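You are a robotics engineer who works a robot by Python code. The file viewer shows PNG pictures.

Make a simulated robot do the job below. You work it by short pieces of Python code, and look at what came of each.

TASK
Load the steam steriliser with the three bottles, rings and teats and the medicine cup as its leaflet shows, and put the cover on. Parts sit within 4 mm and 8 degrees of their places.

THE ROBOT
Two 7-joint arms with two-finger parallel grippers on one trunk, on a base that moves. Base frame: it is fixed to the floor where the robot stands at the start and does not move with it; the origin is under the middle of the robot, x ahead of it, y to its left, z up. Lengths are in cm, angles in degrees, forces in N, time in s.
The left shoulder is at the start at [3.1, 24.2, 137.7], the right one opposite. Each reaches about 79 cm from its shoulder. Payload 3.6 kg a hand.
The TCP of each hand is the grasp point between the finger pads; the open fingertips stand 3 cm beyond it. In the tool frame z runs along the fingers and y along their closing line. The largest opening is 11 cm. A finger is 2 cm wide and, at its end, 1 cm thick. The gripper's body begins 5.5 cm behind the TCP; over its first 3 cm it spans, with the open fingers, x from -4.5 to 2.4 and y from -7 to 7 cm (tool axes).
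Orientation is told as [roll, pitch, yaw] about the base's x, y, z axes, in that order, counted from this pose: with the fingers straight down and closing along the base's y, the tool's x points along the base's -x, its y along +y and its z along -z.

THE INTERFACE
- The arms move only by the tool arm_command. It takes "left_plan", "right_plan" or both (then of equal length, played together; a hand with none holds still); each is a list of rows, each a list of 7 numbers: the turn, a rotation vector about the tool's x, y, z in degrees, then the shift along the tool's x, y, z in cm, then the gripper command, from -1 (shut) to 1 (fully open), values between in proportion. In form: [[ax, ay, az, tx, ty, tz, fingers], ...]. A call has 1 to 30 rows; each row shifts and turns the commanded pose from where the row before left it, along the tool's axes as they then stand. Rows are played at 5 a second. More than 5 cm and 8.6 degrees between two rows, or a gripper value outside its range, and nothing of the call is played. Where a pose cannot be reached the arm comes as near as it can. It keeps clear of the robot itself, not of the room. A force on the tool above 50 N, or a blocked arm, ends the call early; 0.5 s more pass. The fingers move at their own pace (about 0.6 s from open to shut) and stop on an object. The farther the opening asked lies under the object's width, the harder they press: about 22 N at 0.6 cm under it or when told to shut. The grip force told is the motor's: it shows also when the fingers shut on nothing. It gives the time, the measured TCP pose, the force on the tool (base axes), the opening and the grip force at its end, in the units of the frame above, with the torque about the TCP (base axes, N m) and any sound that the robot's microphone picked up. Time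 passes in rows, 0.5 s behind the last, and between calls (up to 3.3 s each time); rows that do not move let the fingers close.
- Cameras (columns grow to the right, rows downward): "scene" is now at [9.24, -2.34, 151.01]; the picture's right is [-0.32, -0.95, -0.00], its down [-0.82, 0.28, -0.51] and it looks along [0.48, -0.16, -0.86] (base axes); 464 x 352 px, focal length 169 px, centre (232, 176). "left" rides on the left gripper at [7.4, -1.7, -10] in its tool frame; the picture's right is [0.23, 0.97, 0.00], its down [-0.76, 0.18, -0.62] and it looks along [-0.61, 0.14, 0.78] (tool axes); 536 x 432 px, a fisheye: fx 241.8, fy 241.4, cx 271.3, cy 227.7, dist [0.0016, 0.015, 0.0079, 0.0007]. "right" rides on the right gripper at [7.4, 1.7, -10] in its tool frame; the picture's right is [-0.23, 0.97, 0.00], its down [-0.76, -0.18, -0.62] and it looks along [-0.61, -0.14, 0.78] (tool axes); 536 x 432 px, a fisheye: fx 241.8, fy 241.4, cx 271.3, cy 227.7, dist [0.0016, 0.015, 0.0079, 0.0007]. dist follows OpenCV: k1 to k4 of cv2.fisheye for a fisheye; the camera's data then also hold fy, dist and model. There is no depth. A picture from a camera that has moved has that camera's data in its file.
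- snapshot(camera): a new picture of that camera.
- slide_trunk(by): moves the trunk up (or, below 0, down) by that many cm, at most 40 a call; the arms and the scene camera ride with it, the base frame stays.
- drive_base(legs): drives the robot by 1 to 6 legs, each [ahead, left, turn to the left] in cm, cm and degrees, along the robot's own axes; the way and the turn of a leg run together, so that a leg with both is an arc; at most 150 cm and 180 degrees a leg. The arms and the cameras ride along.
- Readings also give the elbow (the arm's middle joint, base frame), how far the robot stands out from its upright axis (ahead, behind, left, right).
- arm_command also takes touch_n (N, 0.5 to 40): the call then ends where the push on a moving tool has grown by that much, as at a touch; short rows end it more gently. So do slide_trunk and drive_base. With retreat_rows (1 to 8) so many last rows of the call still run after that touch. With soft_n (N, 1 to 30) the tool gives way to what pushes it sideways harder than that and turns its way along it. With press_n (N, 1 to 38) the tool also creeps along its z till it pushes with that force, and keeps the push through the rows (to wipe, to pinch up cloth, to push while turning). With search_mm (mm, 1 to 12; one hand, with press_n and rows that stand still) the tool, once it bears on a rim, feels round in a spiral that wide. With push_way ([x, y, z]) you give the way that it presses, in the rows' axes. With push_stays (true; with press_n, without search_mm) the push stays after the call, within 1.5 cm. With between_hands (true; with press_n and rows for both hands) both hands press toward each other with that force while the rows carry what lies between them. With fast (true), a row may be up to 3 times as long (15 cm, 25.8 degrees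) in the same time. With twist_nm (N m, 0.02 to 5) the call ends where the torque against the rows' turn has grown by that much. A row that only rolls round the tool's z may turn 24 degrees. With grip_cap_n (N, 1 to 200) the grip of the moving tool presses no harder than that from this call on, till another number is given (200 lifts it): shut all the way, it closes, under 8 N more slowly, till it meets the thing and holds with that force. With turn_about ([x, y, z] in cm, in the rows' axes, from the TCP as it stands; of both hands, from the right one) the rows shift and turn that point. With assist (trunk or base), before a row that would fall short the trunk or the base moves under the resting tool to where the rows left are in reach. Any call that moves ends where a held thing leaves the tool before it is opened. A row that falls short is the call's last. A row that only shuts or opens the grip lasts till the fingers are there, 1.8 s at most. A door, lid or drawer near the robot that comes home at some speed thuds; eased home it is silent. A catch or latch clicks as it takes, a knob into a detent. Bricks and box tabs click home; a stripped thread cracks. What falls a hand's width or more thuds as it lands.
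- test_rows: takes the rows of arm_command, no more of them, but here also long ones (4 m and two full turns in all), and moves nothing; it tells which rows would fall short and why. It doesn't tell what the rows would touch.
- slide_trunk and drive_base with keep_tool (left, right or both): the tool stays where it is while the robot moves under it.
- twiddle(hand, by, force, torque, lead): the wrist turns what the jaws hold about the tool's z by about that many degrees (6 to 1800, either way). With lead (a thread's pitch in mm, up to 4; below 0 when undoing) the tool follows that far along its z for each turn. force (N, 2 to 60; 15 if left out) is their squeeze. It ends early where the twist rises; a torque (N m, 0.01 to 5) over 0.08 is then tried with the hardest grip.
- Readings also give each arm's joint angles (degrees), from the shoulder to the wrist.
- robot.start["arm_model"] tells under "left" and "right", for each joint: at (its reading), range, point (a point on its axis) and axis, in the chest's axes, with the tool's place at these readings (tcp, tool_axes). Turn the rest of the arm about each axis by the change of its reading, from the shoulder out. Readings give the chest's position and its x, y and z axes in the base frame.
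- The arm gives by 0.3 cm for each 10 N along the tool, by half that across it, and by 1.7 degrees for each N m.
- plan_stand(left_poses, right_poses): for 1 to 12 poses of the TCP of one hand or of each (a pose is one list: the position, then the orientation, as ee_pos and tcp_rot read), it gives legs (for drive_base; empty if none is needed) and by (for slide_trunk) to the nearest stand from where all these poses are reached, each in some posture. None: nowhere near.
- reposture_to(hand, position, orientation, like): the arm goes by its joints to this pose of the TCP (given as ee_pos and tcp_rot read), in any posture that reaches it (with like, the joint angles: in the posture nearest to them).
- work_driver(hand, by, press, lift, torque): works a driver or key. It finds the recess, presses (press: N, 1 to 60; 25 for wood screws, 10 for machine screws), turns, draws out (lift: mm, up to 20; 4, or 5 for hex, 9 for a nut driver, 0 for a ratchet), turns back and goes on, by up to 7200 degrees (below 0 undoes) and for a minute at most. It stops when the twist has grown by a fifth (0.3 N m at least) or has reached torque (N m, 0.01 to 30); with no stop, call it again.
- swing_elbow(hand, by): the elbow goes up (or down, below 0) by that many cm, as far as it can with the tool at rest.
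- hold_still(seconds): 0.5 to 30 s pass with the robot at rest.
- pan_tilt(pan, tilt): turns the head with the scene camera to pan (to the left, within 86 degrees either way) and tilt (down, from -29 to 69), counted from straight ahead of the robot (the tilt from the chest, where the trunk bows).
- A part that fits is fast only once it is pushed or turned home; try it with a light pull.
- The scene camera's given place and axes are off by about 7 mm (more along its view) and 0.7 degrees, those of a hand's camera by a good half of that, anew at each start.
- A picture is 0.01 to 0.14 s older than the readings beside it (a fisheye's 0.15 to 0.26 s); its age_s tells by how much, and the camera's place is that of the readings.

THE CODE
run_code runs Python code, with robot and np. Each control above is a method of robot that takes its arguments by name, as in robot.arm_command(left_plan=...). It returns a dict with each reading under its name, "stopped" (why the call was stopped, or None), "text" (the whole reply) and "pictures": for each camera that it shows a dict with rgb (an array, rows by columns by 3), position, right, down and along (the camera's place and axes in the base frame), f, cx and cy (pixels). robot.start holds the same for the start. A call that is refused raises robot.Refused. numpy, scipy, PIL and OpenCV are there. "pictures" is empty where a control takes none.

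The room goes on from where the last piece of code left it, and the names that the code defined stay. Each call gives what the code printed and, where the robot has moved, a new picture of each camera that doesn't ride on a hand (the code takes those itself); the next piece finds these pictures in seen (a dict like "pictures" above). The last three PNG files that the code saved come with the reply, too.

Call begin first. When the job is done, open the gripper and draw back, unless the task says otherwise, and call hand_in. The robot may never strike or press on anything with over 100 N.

Request:
begin()

```text
The code runs in /workdir/runs/start0.
t: 0.0
left_ee_pos: [34.85, -0.72, 110.88]
left_tcp_rot: [0.0, -0.1, 0.1]
left_ft_force: [0.0, 0.2, 0.0]
left_ft_torque: [0.0, 0.0, 0.01]
left_width: 11.04
left_gripper_force: 0.1
left_joint angles: [62.6, 10.6, -74.2, 105.3, 113.6, -134.1, 136.7]
left_elbow: [30.73, 26.93, 123.2]
right_ee_pos: [3.92, -59.79, 122.13]
right_tcp_rot: [0.0, 0.1, 0.1]
right_ft_force: [0.0, -0.4, -0.1]
right_ft_torque: [0.0, 0.0, -0.05]
right_width: 11.0
right_gripper_force: 0.1
right_joint angles: [82.5, 34.0, 83.2, 118.5, 43.2, 131.4, -19.8]
right_elbow: [27.33, -43.85, 134.21]
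trunk travel left (down, up): [-49.1, 27.2]
robot x, y, heading: [0.12, -0.09, 0.0]
stands out: [40.7, 27.0, 33.1, 66.8]
chest position: [1.18, -0.01, 137.7]
chest axes: [[0.9995, 0.0, -0.0311], [0.0, 1.0, 0.0002], [0.0311, -0.0002, 0.9995]]
head pan, tilt: [-18.8, 59.5]
at 0 s; pictures: scene
```

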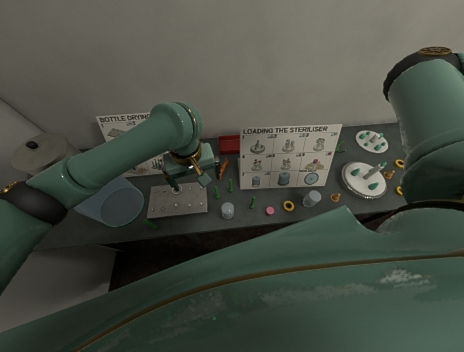

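```python
from PIL import Image
print(robot.start.keys())
print(robot.start['arm_model'])
print(robot.start['text'])
def save(p,name,scale=2,crop=None):
    im=Image.fromarray(np.asarray(p['rgb']).astype(np.uint8))
    if crop: im=im.crop(crop)
    im=im.resize((int(im.width*scale),int(im.height*scale)),Image.LANCZOS)
    im.save(name)
s=robot.snapshot(camera='scene')
print(s['text'])
save(s['pictures']['scene'],'scene.png',3)
l=robot.snapshot(camera='left');save(l['pictures']['left'],'left.png',2)
r=robot.snapshot(camera='right');save(r['pictures']['right'],'right.png',2)
print({k:v for k,v in r['pictures']['right'].items() if k!='rgb'})
```

```text
dict_keys(['stopped', 'text', 't', 'left_ee_pos', 'left_tcp_rot', 'left_ft_force', 'left_ft_torque', 'left_width', 'left_gripper_force', 'left_joint angles', 'left_elbow', 'right_ee_pos', 'right_tcp_rot', 'right_ft_force', 'right_ft_torque', 'right_width', 'right_gripper_force', 'right_joint angles', 'right_elbow', 'trunk travel left (down, up)', 'robot x, y, heading', 'stands out', 'chest position', 'chest axes', 'head pan, tilt', 'pictures', 'arm_model'])
{'left': {'at': [62.56, 10.59, -74.25, 105.27, 113.63, -134.1, 136.74], 'range': [[-66.0, 170.0], [-23.0, 147.0], [-147.0, 147.0], [2.0, 144.0], [-164.0, 164.0], [-164.0, 164.0], [-172.0, 172.0]], 'point': [[1.95, 17.4, 0.02], [1.95, 24.2, 0.02], [10.12, 25.92, -4.22], [30.0, 27.17, -13.64], [33.06, 18.11, -12.27], [33.89, -0.71, -6.92], [34.06, -0.71, -12.42]], 'axis': [[0.0, -1.0, 0.0002], [0.4606, 0.0002, 0.8876], [-0.8725, -0.1837, 0.4528], [-0.399, -0.2671, -0.8772], [-0.0422, 0.961, -0.2734], [-0.6093, 0.6305, 0.4808], [-0.0318, 0.0003, 0.9995]], 'slides': [False, False, False, False, False, False, False], 'tcp': [34.49, -0.72, -25.91], 'tool_axes': [[-0.9995, -0.0005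, -0.0318], [-0.0005, 1.0, -0.0003], [0.0318, -0.0003, -0.9995]]}, 'right': {'at': [82.47, 33.99, 83.15, 118.47, 43.18, 131.42, -19.79], 'range': [[-66.0, 170.0], [-23.0, 147.0], [-147.0, 147.0], [2.0, 144.0], [-164.0, 164.0], [-164.0, 164.0], [-172.0, 172.0]], 'point': [[1.95, -17.34, 0.03], [1.95, -24.14, 0.03], [9.65, -29.37, -0.98], [26.04, -43.98, -2.79], [19.46, -50.77, -0.78], [2.58, -59.73, 3.52], [2.75, -59.73, -1.98]], 'axis': [[0.0, -1.0, 0.0002], [-0.1307, -0.0002, -0.9914], [0.822, -0.5591, -0.1083], [-0.1959, -0.0991, -0.9756], [-0.8619, -0.4571, 0.2194], [-0.2777, -0.8149, -0.5088], [0.0309, -0.0003, -0.9995]], 'slides': [False, False, False, False, False, False, False], 'tcp': [3.17, -59.73, -15.47], 'tool_axes': [[-0.9995, 0.0001, -0.0309], [0.0001, 1.0, -0.0003], [0.0309, -0.0003, -0.9995]]}}
t: 0.0
left_ee_pos: [34.85, -0.72, 110.88]
left_tcp_rot: [0.0, -0.1, 0.1]
left_ft_force: [0.0, 0.2, 0.0]
left_ft_torque: [0.0, 0.0, 0.01]
left_width: 11.04
left_gripper_force: 0.1
left_joint angles: [62.6, 10.6, -74.2, 105.3, 113.6, -134.1, 136.7]
left_elbow: [30.73, 26.93, 123.2]
right_ee_pos: [3.92, -59.79, 122.13]
right_tcp_rot: [0.0, 0.1, 0.1]
right_ft_force: [0.0, -0.4, -0.1]
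right_ft_torque: [0.0, 0.0, -0.05]
right_width: 11.0
right_gripper_force: 0.1
right_joint angles: [82.5, 34.0, 83.2, 118.5, 43.2, 131.4, -19.8]
right_elbow: [27.33, -43.85, 134.21]
trunk travel left (down, up): [-49.1, 27.2]
robot x, y, heading: [0.12, -0.09, 0.0]
stands out: [40.7, 27.0, 33.1, 66.8]
chest position: [1.18, -0.01, 137.7]
chest axes: [[0.9995, 0.0, -0.0311], [0.0, 1.0, 0.0002], [0.0311, -0.0002, 0.9995]]
head pan, tilt: [-18.8, 59.5]
taken
{'position': array([ -3.51, -58.04, 132.15]), 'right': array([ 2.270e-01,  9.739e-01, -3.000e-04]), 'down': array([ 0.7619, -0.1774,  0.623 ]), 'along': array([ 0.6066, -0.1416, -0.7823]), 'f': 241.8, 'cx': 271.3, 'cy': 227.7, 'fy': 241.4, 'dist': array([0.0016, 0.015 , 0.0079, 0.0007]), 'model': 'fisheye', 'age_s': 0.163}
at 0 s; pictures: scene.png, left.png, right.png
```

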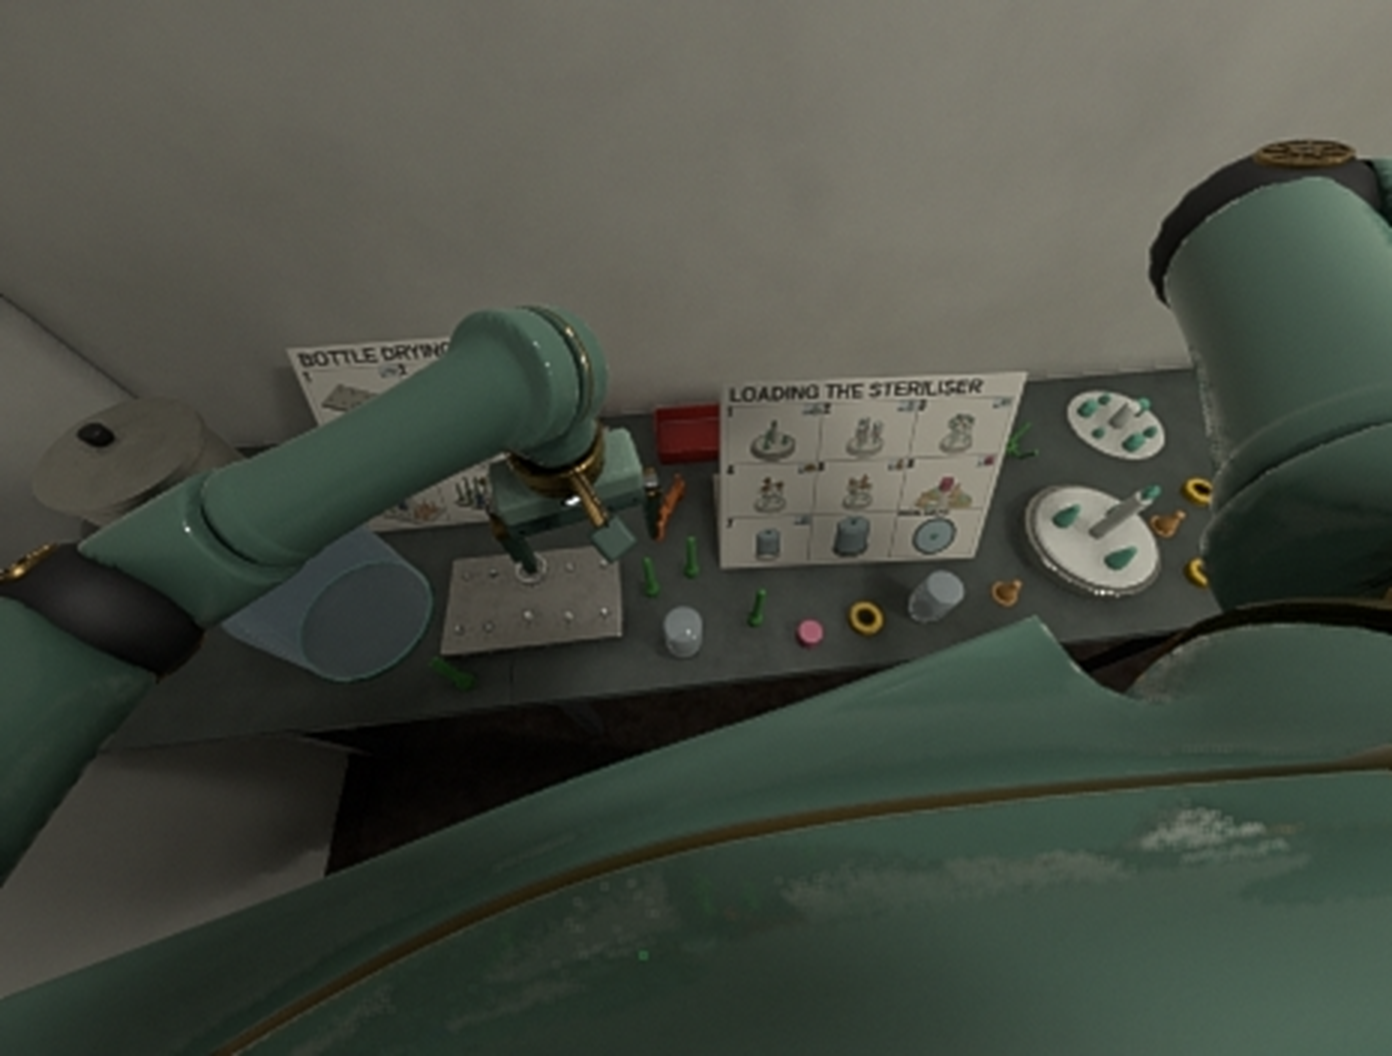

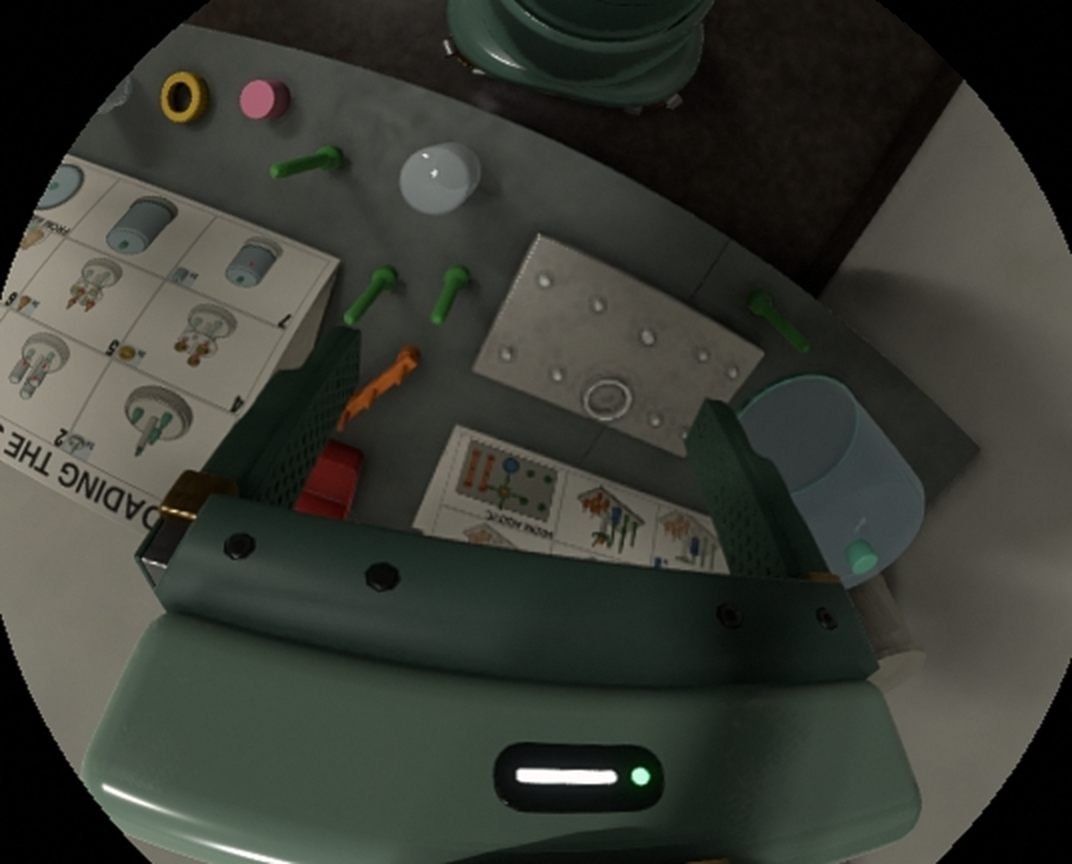

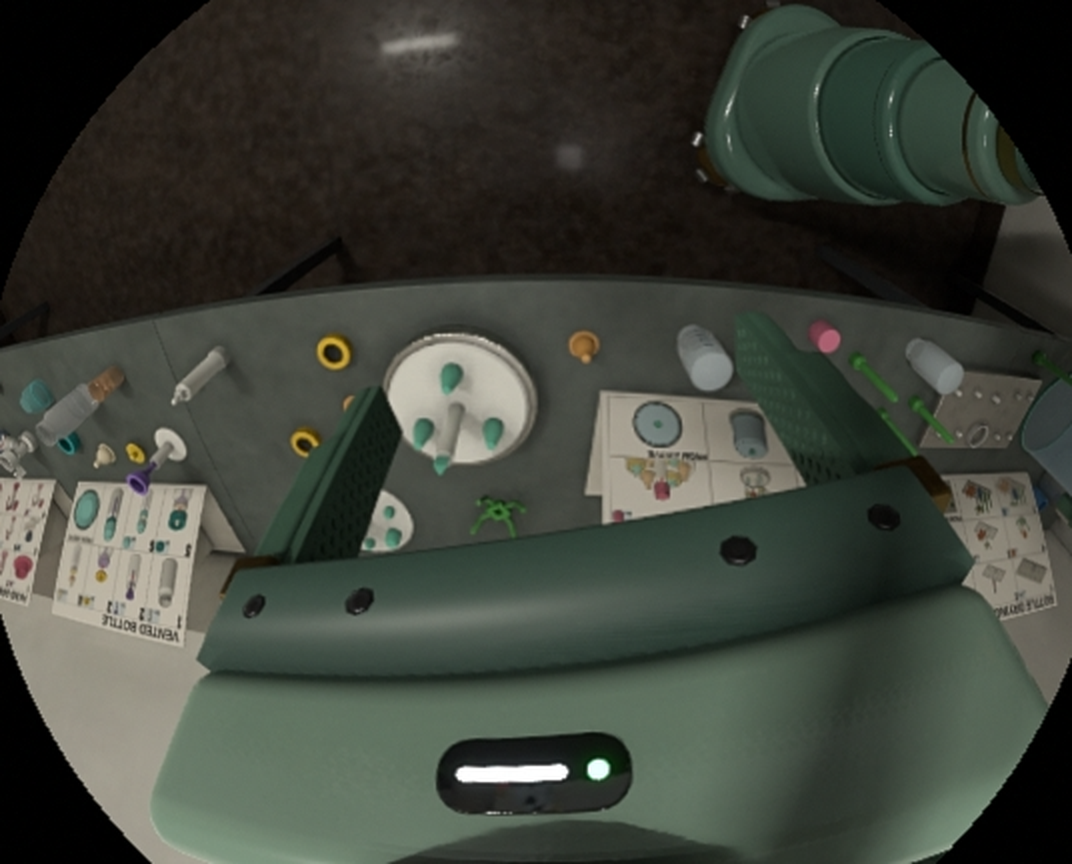

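```python
import cv2, time
from scipy.spatial.transform import Rotation as Rot
np.set_printoptions(precision=2,suppress=True)
def ray(p,u,v):
    if p.get('model')=='fisheye':
        x=(u-p['cx'])/p['f']; y=(v-p['cy'])/p['fy']
        rd=np.hypot(x,y); th=rd; k=p['dist']
        for _ in range(20):
            f=th*(1+k[0]*th**2+k[1]*th**4+k[2]*th**6+k[3]*th**8)-rd
            df=1+3*k[0]*th**2+5*k[1]*th**4+7*k[2]*th**6+9*k[3]*th**8
            th-=f/df
        s=np.sin(th)/max(rd,1e-9)
        d=np.array([x*s,y*s,np.cos(th)])
    else:
        d=np.array([(u-p['cx'])/p['f'],(v-p['cy'])/p.get('fy',p['f']),1.]); d/=np.linalg.norm(d)
    M=np.array([p['right'],p['down'],p['along']],float)
    w=M.T@d
    return np.array(p['position'],float), w/np.linalg.norm(w)
def proj(p,P):
    P=np.asarray(P,float)
    M=np.array([p['right'],p['down'],p['along']],float)
    c=(P-np.array(p['position']))@M.T
    if p.get('model')=='fisheye':
        r=np.hypot(c[...,0],c[...,1]); th=np.arctan2(r,c[...,2]); k=p['dist']
        rd=th*(1+k[0]*th**2+k[1]*th**4+k[2]*th**6+k[3]*th**8)
        s=rd/np.maximum(r,1e-9)
        return np.stack([p['cx']+p['f']*c[...,0]*s,p['cy']+p['fy']*c[...,1]*s],-1)
    return np.stack([p['cx']+p['f']*c[...,0]/c[...,2],p['cy']+p.get('fy',p['f'])*c[...,1]/c[...,2]],-1)
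def onz(p,u,v,z):
    o,d=ray(p,u,v); return o+d*(z-o[2])/d[2]
def tri(obs):
    A=np.zeros((3,3));b=np.zeros(3);R=[]
    for p,u,v in obs:
        o,d=ray(p,u,v);Q=np.eye(3)-np.outer(d,d);A+=Q;b+=Q@o;R.append((o,Q))
    P=np.linalg.solve(A,b)
    return P,[round(float(np.linalg.norm(Q@(P-o))),2) for o,Q in R]
S0=s['pictures']['scene'];L0=l['pictures']['left'];R0=r['pictures']['right']
print({k:v for k,v in S0.items() if k!='rgb'})
print('cup top',tri([(S0,810/3,632/3),(L0,259/2,99/2),(R0,826/2,340/2)]))
print('ring',tri([(S0,866/3,617/3),(L0,182/2,97/2)]))
print('teat',tri([(S0,1005/3,594/3),(R0,584/2,346/2)]))
print('post top',tri([(S0,1152/3,490/3),(R0,441/2,467/2)]))
print('leaflet corner',tri([(S0,721/3,568/3),(L0,340/2,259/2)]))
print('leaflet corner',tri([(S0,975/3,558/3),(R0,601/2,392/2)]))
```

```text
{'position': array([  9.24,  -2.34, 151.01]), 'right': array([-0.32, -0.95, -0.  ]), 'down': array([-0.82,  0.28, -0.51]), 'along': array([ 0.48, -0.16, -0.86]), 'f': 169.2, 'cx': 232.0, 'cy': 176.0, 'age_s': 0.028}
cup top (array([ 27.32, -26.53,  79.05]), [0.37, 0.48, 0.2])
ring (array([ 26.99, -35.44,  78.7 ]), [0.32, 0.32])
teat (array([ 23.61, -58.98,  76.37]), [0.0, 0.0])
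post top (array([ 27.31, -76.93,  91.47]), [0.2, 0.2])
leaflet corner (array([ 41.15, -17.39,  79.9 ]), [0.32, 0.32])
leaflet corner (array([ 30.56, -57.97,  76.78]), [0.06, 0.06])
at 0 s; pictures: none, as the robot has not moved
```

```python
from PIL import ImageDraw
def ortho(p,z,xr,yr,res=6,name=None,grid=10):
    # image up = +x, image right = -y
    xs=np.arange(xr[1],xr[0],-1/res); ys=np.arange(yr[1],yr[0],-1/res)
    X,Y=np.meshgrid(xs,ys,indexing='ij')
    P=np.stack([X,Y,np.full_like(X,z)],-1)
    uv=proj(p,P).astype(np.float32)
    img=cv2.remap(np.asarray(p['rgb']).astype(np.uint8),uv[...,0],uv[...,1],cv2.INTER_CUBIC)
    front=((P-np.array(p['position']))@np.array(p['along']))>-0.0
    img[~front]=0
    im=Image.fromarray(img);d=ImageDraw.Draw(im)
    if grid:
        for x in np.arange(np.ceil(xr[0]/grid)*grid,xr[1],grid):
            v=(xr[1]-x)*res; d.line([(0,v),(10,v)],fill=(255,255,0)); d.text((12,v-5),'%g'%x,fill=(255,255,0))
            for y in np.arange(np.ceil(yr[0]/grid)*grid,yr[1],grid):
                u=(yr[1]-y)*res; d.line([(u-2,v),(u+2,v)],fill=(255,0,0)); d.line([(u,v-2),(u,v+2)],fill=(255,0,0))
        for y in np.arange(np.ceil(yr[0]/grid)*grid,yr[1],grid):
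            u=(yr[1]-y)*res; d.line([(u,0),(u,10)],fill=(255,255,0)); d.text((u-8,12),'%g'%y,fill=(255,255,0))
    if name: im.save(name)
    return im
ortho(S0,76,(-10,90),(-130,70),7,'a.png')
ortho(R0,76,(-20,70),(-170,30),7,'b.png')
```

```text
at 0 s; pictures: a.png, b.png
```

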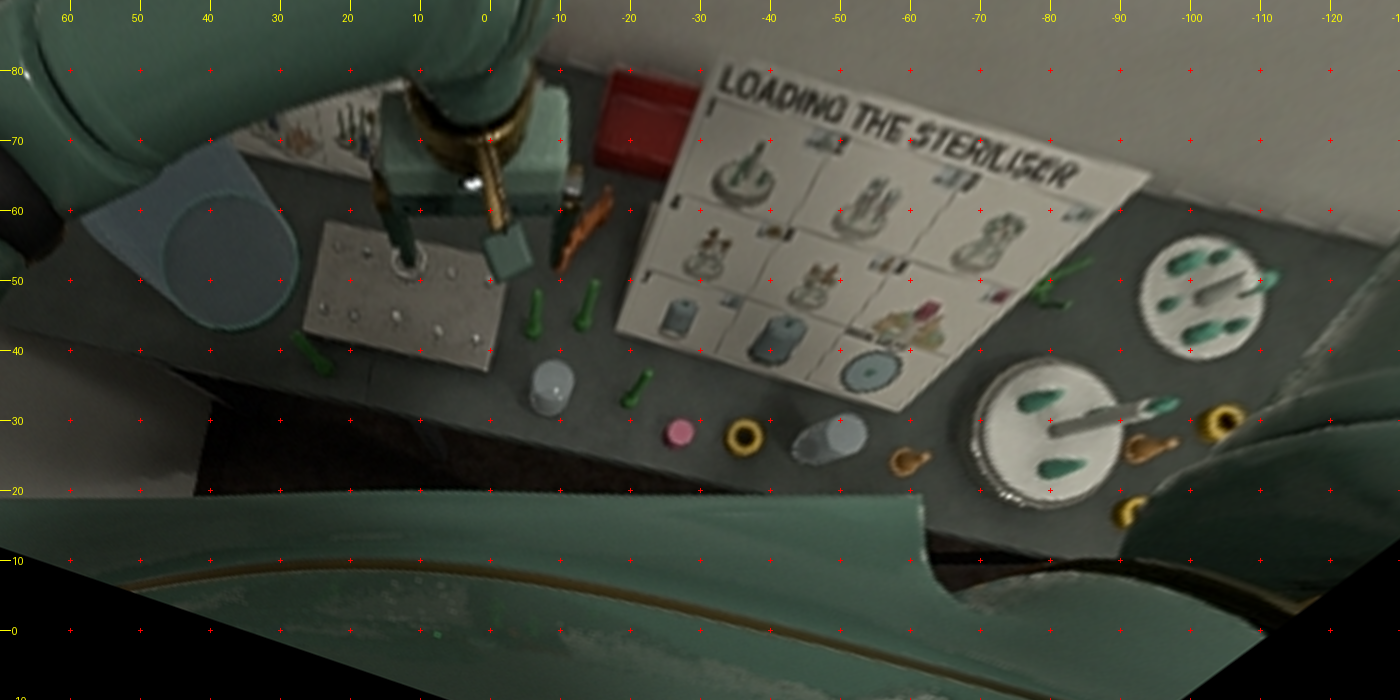

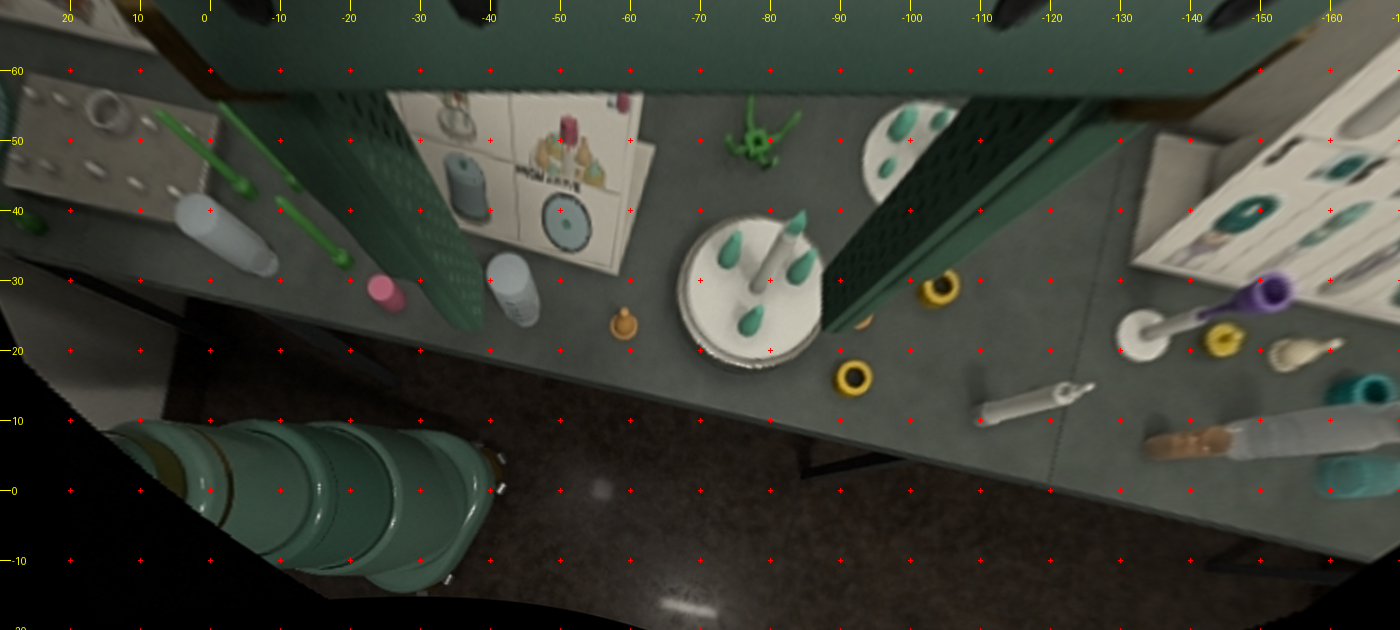

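```python
import datetime; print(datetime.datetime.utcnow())
R0m=np.diag([-1.,1,-1])
ST={}
def upd(r):
    for k,v in r.items():
        if k not in('pictures','text'): ST[k]=v
    return r
upd(r)
def RM(rpy): return Rot.from_euler('xyz',rpy,degrees=True).as_matrix()@R0m
def RPY(R): return Rot.from_matrix(R@R0m.T).as_euler('xyz',degrees=True)
def pose(h): return np.array(ST[h+'_ee_pos'],float),RM(ST[h+'_tcp_rot'])
GR={'left':1.0,'right':1.0}
def w2g(w): return float(np.clip(w/11*2-1,-1,1))
def rows_to(p0,Ra,p1,Rb,g,step=3.0,ang=7.0,n=None):
    rv=Rot.from_matrix(Ra.T@Rb).as_rotvec()
    if n is None: n=int(max(1,np.ceil(np.linalg.norm(p1-p0)/step),np.ceil(np.degrees(np.linalg.norm(rv))/ang)))
    rows=[];R=Ra.copy();dR=Rot.from_rotvec(rv/n).as_matrix()
    for i in range(n):
        t=R.T@((p1-p0)/n)
        rows.append([*np.degrees(rv/n).tolist(),*t.tolist(),float(g)]);R=R@dR
    return rows
def asR(o,Rcur):
    if o is None: return Rcur
    o=np.asarray(o,float)
    return o if o.shape==(3,3) else RM(o)
def brief(h,r=None):
    print(h,'t',ST['t'],'pos',np.array(ST[h+'_ee_pos']),'rot',np.array(ST[h+'_tcp_rot']),'F',ST[h+'_ft_force'],'T',ST[h+'_ft_torque'],'w',ST[h+'_width'],'gf',ST[h+'_gripper_force'],'stop',ST['stopped'])
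def extra(r):
    known=('t:','left_','right_','trunk travel','robot x','stands out','chest ','head pan')
    ls=[x for x in r['text'].split('\n') if not x.startswith(known)]
    if ls: print('   >>',' | '.join(ls))
def plan(h,wps,g=None,step=3.0,ang=7.0):
    p,R=pose(h);rows=[]
    if g is None: g=GR[h]
    for q,o in wps:
        q=p if q is None else np.array(q,float);Rb=asR(o,R)
        rows+=rows_to(p,R,q,Rb,g,step,ang);p,R=q,Rb
    return rows
def test(h,wps):
    p,R=pose(h);rows=[]
    for q,o in wps:
        q=p if q is None else np.array(q,float);Rb=asR(o,R)
        rows+=rows_to(p,R,q,Rb,GR[h],n=max(1,min(30//len(wps),int(np.linalg.norm(q-p)/4)+4)));p,R=q,Rb
    r=robot.test_rows(**{h+'_plan':rows});extra(r);return r
def path(h,wps,g=None,step=3.0,ang=7.0,quiet=False,**kw):
    if g is not None: GR[h]=g
    rows=plan(h,wps,GR[h],step,ang)
    for i in range(0,len(rows),30):
        r=upd(robot.arm_command(**{h+'_plan':rows[i:i+30]},**kw))
        extra(r)
        if r['stopped']: break
    if not quiet: brief(h)
    return r
def move(h,p=None,o=None,**kw): return path(h,[(p,o)],**kw)
def snap(c):
    r=upd(robot.snapshot(camera=c));return r['pictures'][c]
def virt(p,target,fov=60,size=900,up=(0,0,1),name=None,aspect=1.0):
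    o=np.array(p['position'],float);a=np.array(target,float)-o;a/=np.linalg.norm(a)
    rr=np.cross(a,up);rr/=np.linalg.norm(rr);d=np.cross(a,rr)
    W=int(size*aspect);f=size/2/np.tan(np.radians(fov/2))
    U,V=np.meshgrid(np.arange(W)-W/2,np.arange(size)-size/2)
    P=o+10*(a+U[...,None]/f*rr+V[...,None]/f*d)
    uv=proj(p,P).astype(np.float32)
    img=cv2.remap(np.asarray(p['rgb']).astype(np.uint8),uv[...,0],uv[...,1],cv2.INTER_CUBIC)
    if name: Image.fromarray(img).save(name)
    return dict(rgb=img,position=o,right=rr,down=d,along=a,f=f,cx=W/2,cy=size/2)
test('left',[((32,-20,112),(0,-20,-12)),((36,-38,104),(0,-35,-12.5))])
test('right',[((20,-50,115),(0,-20,-12)),((36,-38,104),(0,-35,-12.5))])
print(RM((0,-35,-12.5)))
```

```text
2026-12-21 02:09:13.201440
Traceback (most recent call last):
  File "code4", line 68, in <module>
    test('left',[((32,-20,112),(0,-20,-12)),((36,-38,104),(0,-35,-12.5))])
    ~~~~^^^^^^^^^^^^^^^^^^^^^^^^^^^^^^^^^^^^^^^^^^^^^^^^^^^^^^^^^^^^^^^^^^
  File "code4", line 41, in test
    p,R=pose(h);rows=[]
        ~~~~^^^
  File "code4", line 12, in pose
    def pose(h): return np.array(ST[h+'_ee_pos'],float),RM(ST[h+'_tcp_rot'])
                                 ~~^^^^^^^^^^^^^
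KeyError: 'left_ee_pos'
at 0 s; pictures: none, as the robot has not moved
```

```python
upd(robot.start)
def snap(c):
    r=robot.snapshot(camera=c);return r['pictures'][c]
test('left',[((32,-20,112),(0,-20,-12)),((36,-38,104),(0,-35,-12.5))])
test('right',[((20,-50,115),(0,-20,-12)),((36,-38,104),(0,-35,-12.5))])
print(RM((0,-35,-12.5)))
```

```text
>> left hand would fall short: row 9, 10, 11, 12, 13, 14, 15, 16, 17 (row 9: joint 2 at its end (1 is at the shoulder); short by 1.0 cm and 1.0 degrees; no clear posture reaches the last pose from here; it does with the base 0.0 cm ahead and -20.0 to the left; with assist the robot looks for a place from which the rows are in reach)
   >> every row is in reach
[[-0.8   0.22  0.56]
 [ 0.18  0.98 -0.12]
 [-0.57  0.   -0.82]]
at 0 s; pictures: scene
```

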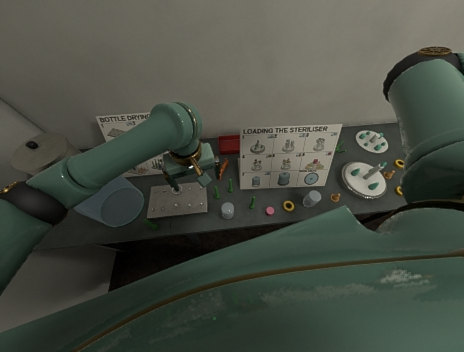

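```python
path('right',[((20,-50,118),(0,-20,-12)),((36,-40,107),(0,-35,-12.5))])
A=snap('right');save(A,'a.png',2)
virt(A,(46,-40,88),fov=80,size=900,aspect=1.4,name='b.png');
```

```text
>> right joints allow a turn about the tool's z of: [150.0, -210.0]
right t 4.6 pos [ 36.11 -40.02 106.88] rot [  0.  -34.8 -12.8] F [-0.2, 0.3, 0.0] T [-0.04, -0.02, -0.03] w 11.0 gf 0.0 stop None
at 5 s; pictures: scene, a.png, b.png
```

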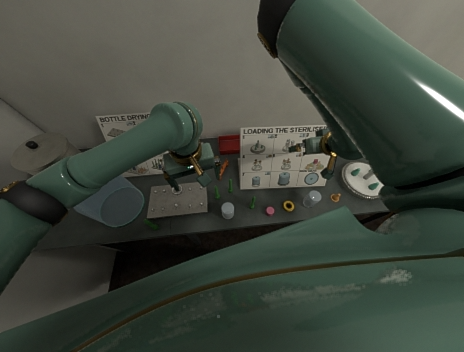

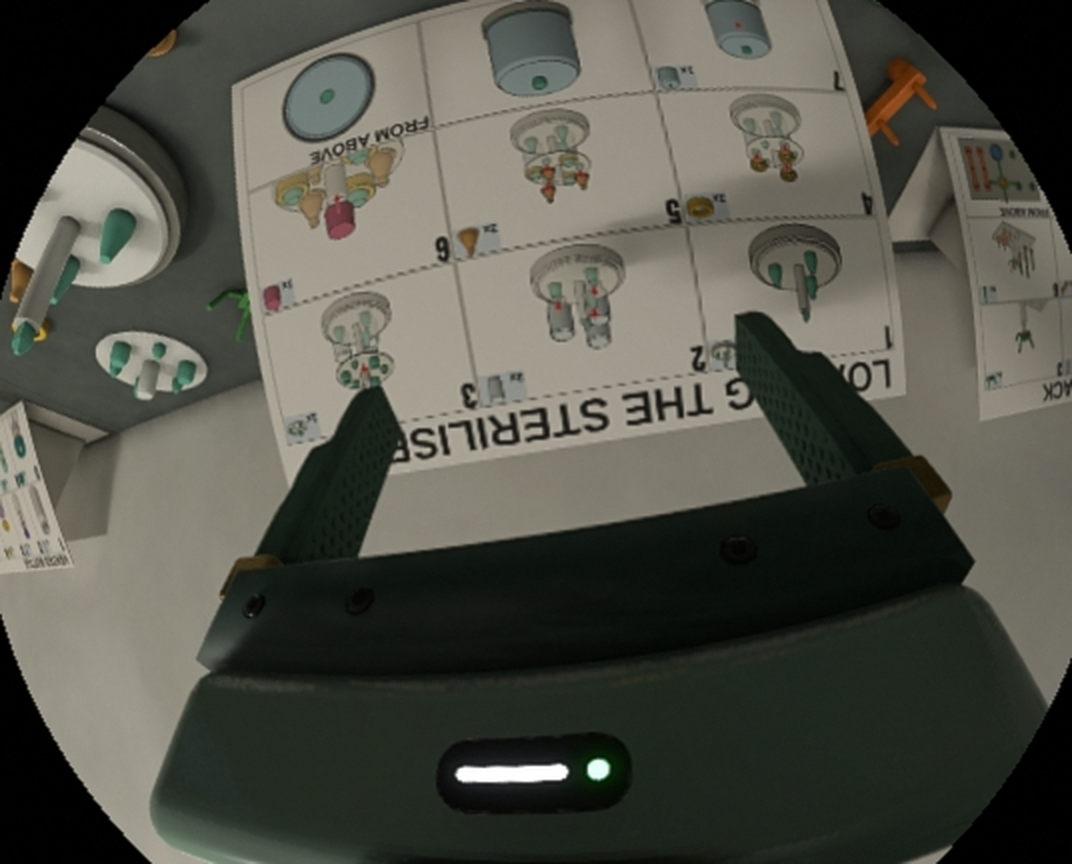

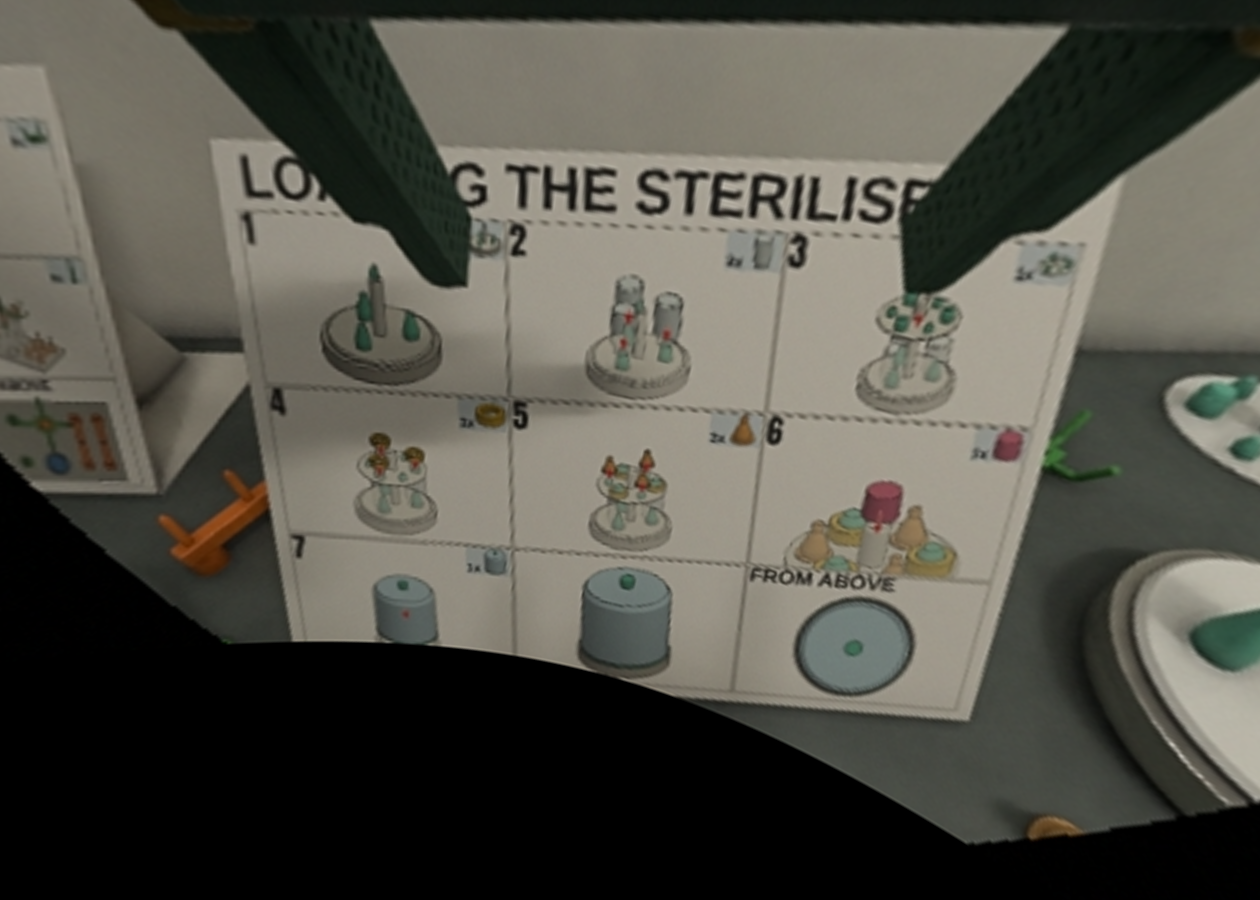

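```python
c1=tri([(S0,975/3,558/3),(R0,601/2,392/2),(A,232/2,85/2)]);print(c1)
c2=tri([(S0,722/3,384/3),(A,906/2,394/2)]);print(c2)
c3=tri([(S0,721/3,568/3),(L0,340/2,259/2)]);print(c3)
print(tri([(S0,1027/3,373/3),(A,291/2,487/2)]))
print('post top',tri([(S0,1152/3,490/3),(R0,441/2,467/2),(A,19/2,351/2)]))
print('upper tray post',tri([(S0,1143/3,402/3),(A,145/2,392/2)]))
```

```text
(array([ 30.78, -57.92,  76.35]), [0.32, 0.11, 0.36])
(array([ 56.1 , -21.94, 102.69]), [0.01, 0.01])
(array([ 41.15, -17.39,  79.9 ]), [0.32, 0.32])
(array([ 45.49, -62.58, 101.79]), [0.09, 0.09])
post top (array([ 27.15, -76.73,  91.86]), [0.22, 0.29, 0.2])
upper tray post (array([  50.44, -111.98,   75.39]), [0.14, 0.14])
at 5 s; pictures: none, as the robot has not moved
```

```python
TL=np.array([56.1,-21.9,102.3]);TR=np.array([45.5,-62.6,102.]);BR=np.array([30.8,-57.9,76.35])
lu=(TR-TL)/np.linalg.norm(TR-TL);lv=(BR-TR)/np.linalg.norm(BR-TR);ln=np.cross(lv,lu);ln/=np.linalg.norm(ln);print(ln)
def leaf(p,u0,u1,v0,v1,res,name):
    U,V=np.meshgrid(np.arange(u0,u1,1/res),np.arange(v0,v1,1/res))
    P=TL+U[...,None]*lu+V[...,None]*lv
    uv=proj(p,P).astype(np.float32)
    img=cv2.remap(np.asarray(p['rgb']).astype(np.uint8),uv[...,0],uv[...,1],cv2.INTER_CUBIC)
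    img=np.clip(img.astype(float)*1.4,0,255).astype(np.uint8)
    Image.fromarray(img).save(name)
LP=[]
for i,u in enumerate([11,21,33]):
    q=TL+u*lu+8*lv+ln*8.5
    r=test('right',[(q,(0,-56,-14))])
    if 'every row' not in r['text']: continue
    move('right',q,(0,-56,-14))
    p=snap('right');LP.append(p)
    leaf(p,u-14,u+14,1,24,45,'abc'[i]+'.png')
```

```text
[-0.83  0.21  0.51]
   >> right hand would fall short: row 4, 5, 6, 7 (row 4: joint 2, 3 at its end (1 is at the shoulder); short by 0.9 cm and 1.0 degrees; another posture of the arm reaches the last pose; with assist the robot looks for a place from which the rows are in reach)
   >> every row is in reach
   >> right joints allow a turn about the tool's z of: [150.0, -200.0]
right t 6.1 pos [ 39.83 -39.3   99.83] rot [ -0.2 -56.1 -13.6] F [0.5, -1.0, 0.8] T [-0.03, 0.0, -0.01] w 11.0 gf 0.0 stop None
   >> every row is in reach
   >> right joints allow a turn about the tool's z of: [170.0, -220.0]
right t 7.3 pos [ 36.71 -50.55  99.52] rot [  0.1 -56.1 -14.1] F [0.7, -0.3, 0.6] T [-0.01, 0.01, -0.01] w 11.0 gf 0.1 stop None
at 7 s; pictures: scene, b.png, c.png
```

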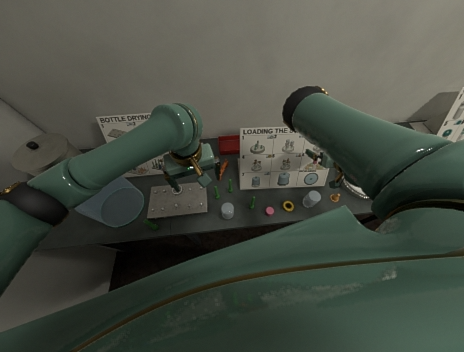

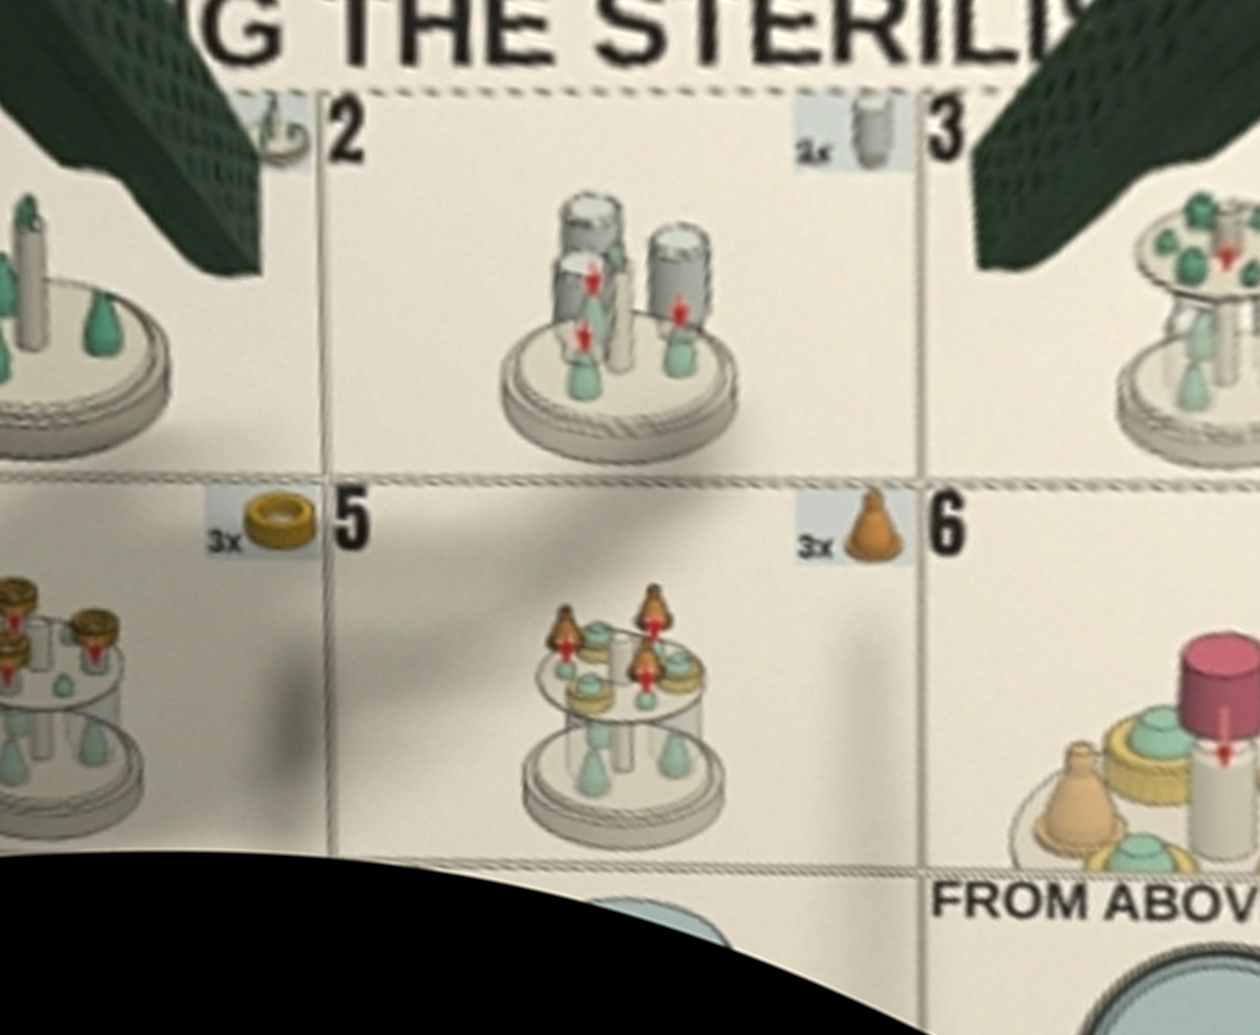

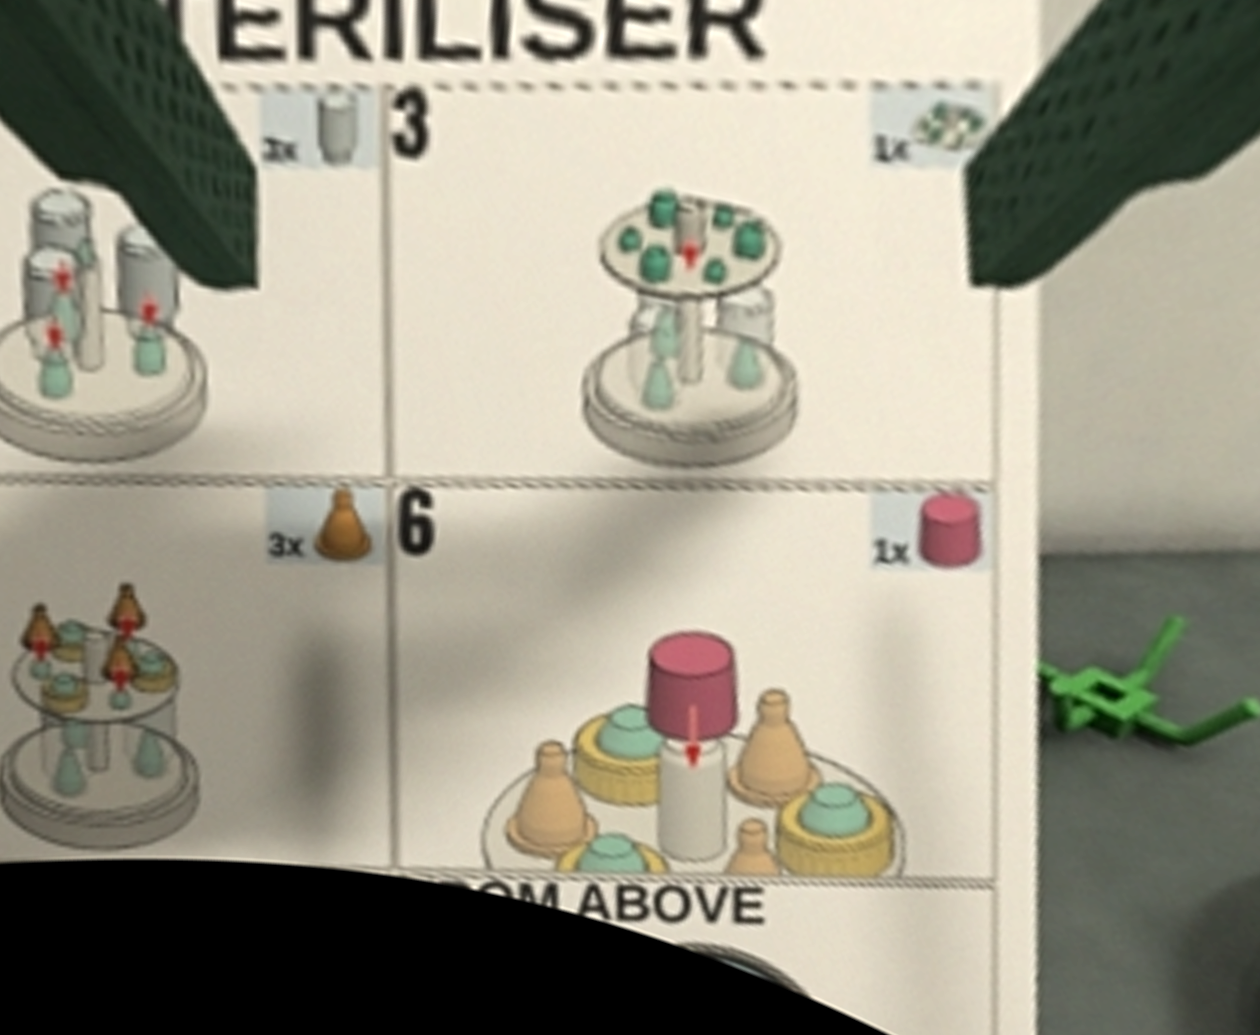

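```python
move('right',(30,-60,118),(0,-25,-12.5))
B1=snap('right');save(B1,'a.png',2)
move('right',(28,-78,118),(0,-25,-25))
B2=snap('right');save(B2,'b.png',2)
print(onz(R0,170,122,0),onz(R0,410,126,0), onz(R0,349,75,10),onz(R0,372,10,10))
```

```text
>> right joints allow a turn about the tool's z of: [140.0, -220.0]
right t 9.4 pos [ 29.88 -60.16 118.07] rot [  0.2 -24.7 -12.5] F [-0.4, 0.7, -0.7] T [-0.01, -0.01, -0.02] w 11.0 gf 0.1 stop None
   >> right joints allow a turn about the tool's z of: [100.0, -240.0]
right t 11.1 pos [ 27.97 -78.05 118.02] rot [  0.3 -25.1 -25.4] F [0.0, 0.5, 0.1] T [0.0, 0.0, -0.02] w 11.0 gf 0.1 stop None
[  10.79 -120.66    0.  ] [41.89 16.56  0.  ] [  7.73 -22.15  10.  ] [-23.78  -5.53  10.  ]
at 11 s; pictures: scene, a.png, b.png
```

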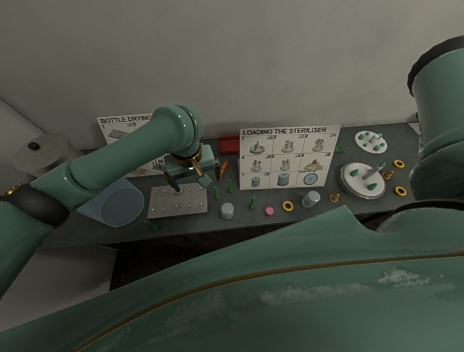

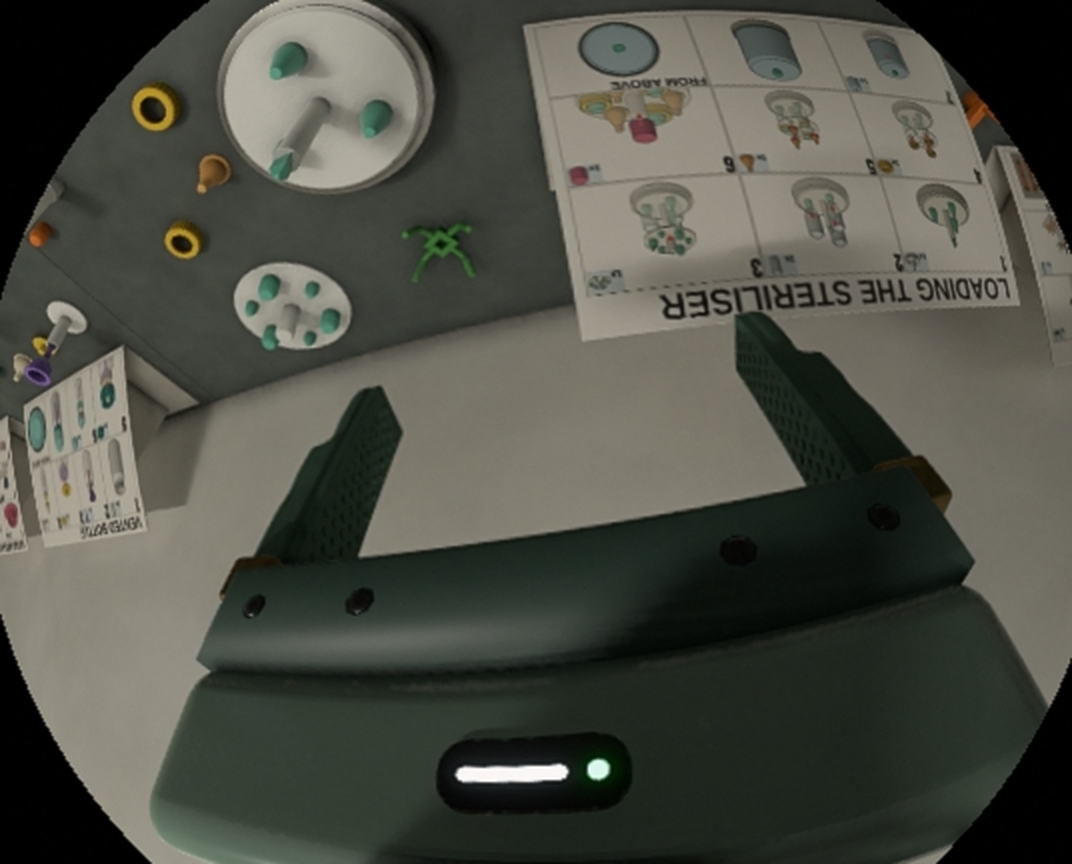

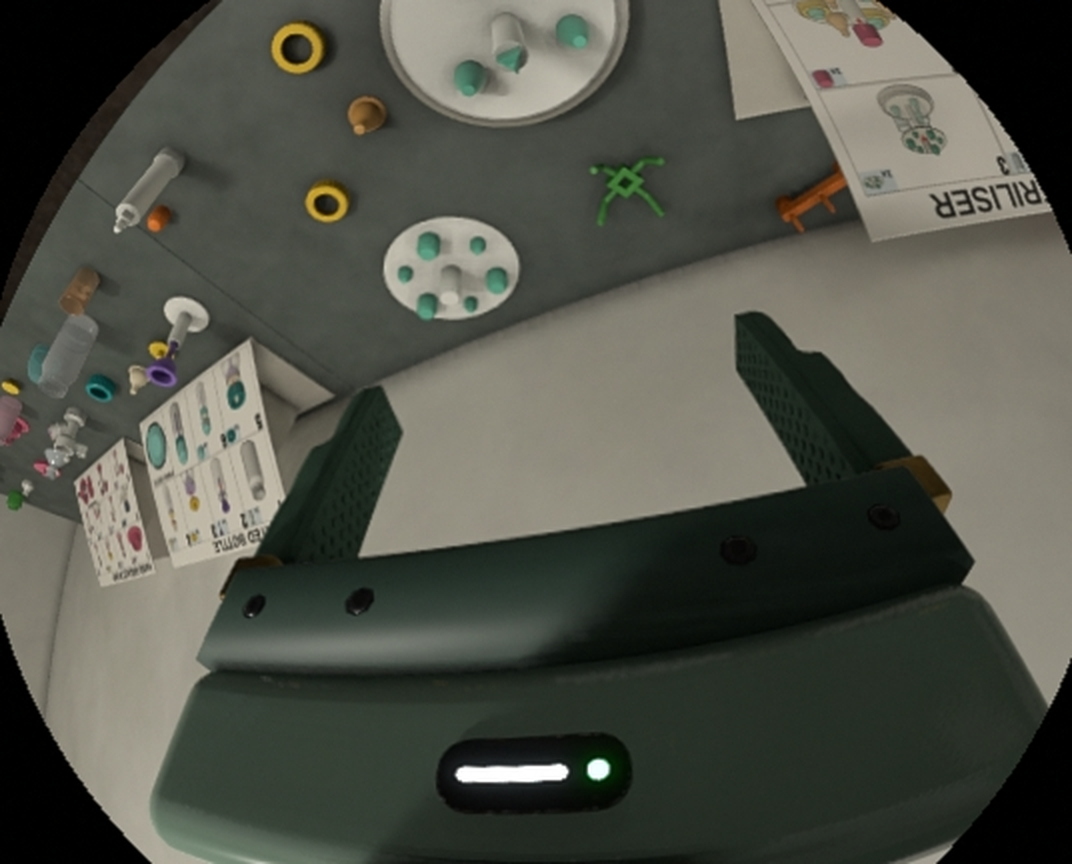

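```python
test('left',[((50,-5,122),(0,-10,-12.5)),((62,-8,122),(0,-10,-12.5))])
move('left',(50,-5,122),(0,-10,-12.5))
move('left',(62,-8,122),(0,-10,-12.5))
C1=snap('left');save(C1,'a.png',2)
test('left',[((60,35,124),(0,-10,0))])
move('left',(60,35,124),(0,-10,0))
C2=snap('left');save(C2,'b.png',2)
```

```text
>> left hand would fall short: row 13, 14, 15 (row 13: joint 2 at its end (1 is at the shoulder); short by 0.5 cm and 0.0 degrees; no clear posture reaches the last pose from here; it does with the base 10.0 cm ahead and 0.0 to the left; it does with the tool turned by [-7.0, -29.0, 0.0] degrees about the base axes; with assist the robot looks for a place from which the rows are in reach)
   >> left joints allow a turn about the tool's z of: [280.0, -80.0]
left t 13.1 pos [ 49.85  -5.01 122.1 ] rot [  0.1  -9.9 -12.4] F [0.0, 0.1, 0.6] T [0.0, -0.04, 0.01] w 11.04 gf 0.0 stop None
   >> left hand out of reach, approached as far as the arm can: row 4 (row 4: joint 2 at its end (1 is at the shoulder); short by 1.5 cm and 0.0 degrees) | left joints allow a turn about the tool's z of: [230.0, -110.0]
left t 14.5 pos [ 58.16  -7.08 121.9 ] rot [  0.  -10.  -12.6] F [1.0, -0.1, -0.4] T [-0.01, 0.01, -0.01] w 11.04 gf 0.1 stop None
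   >> every row is in reach
   >> left joints allow a turn about the tool's z of: [230.0, -110.0]
left t 18.1 pos [ 60.21  34.83 123.98] rot [ -0.1 -10.1   0.1] F [-0.5, -0.4, 0.3] T [0.02, -0.04, -0.03] w 11.04 gf 0.0 stop None
at 18 s; pictures: scene, a.png, b.png
```

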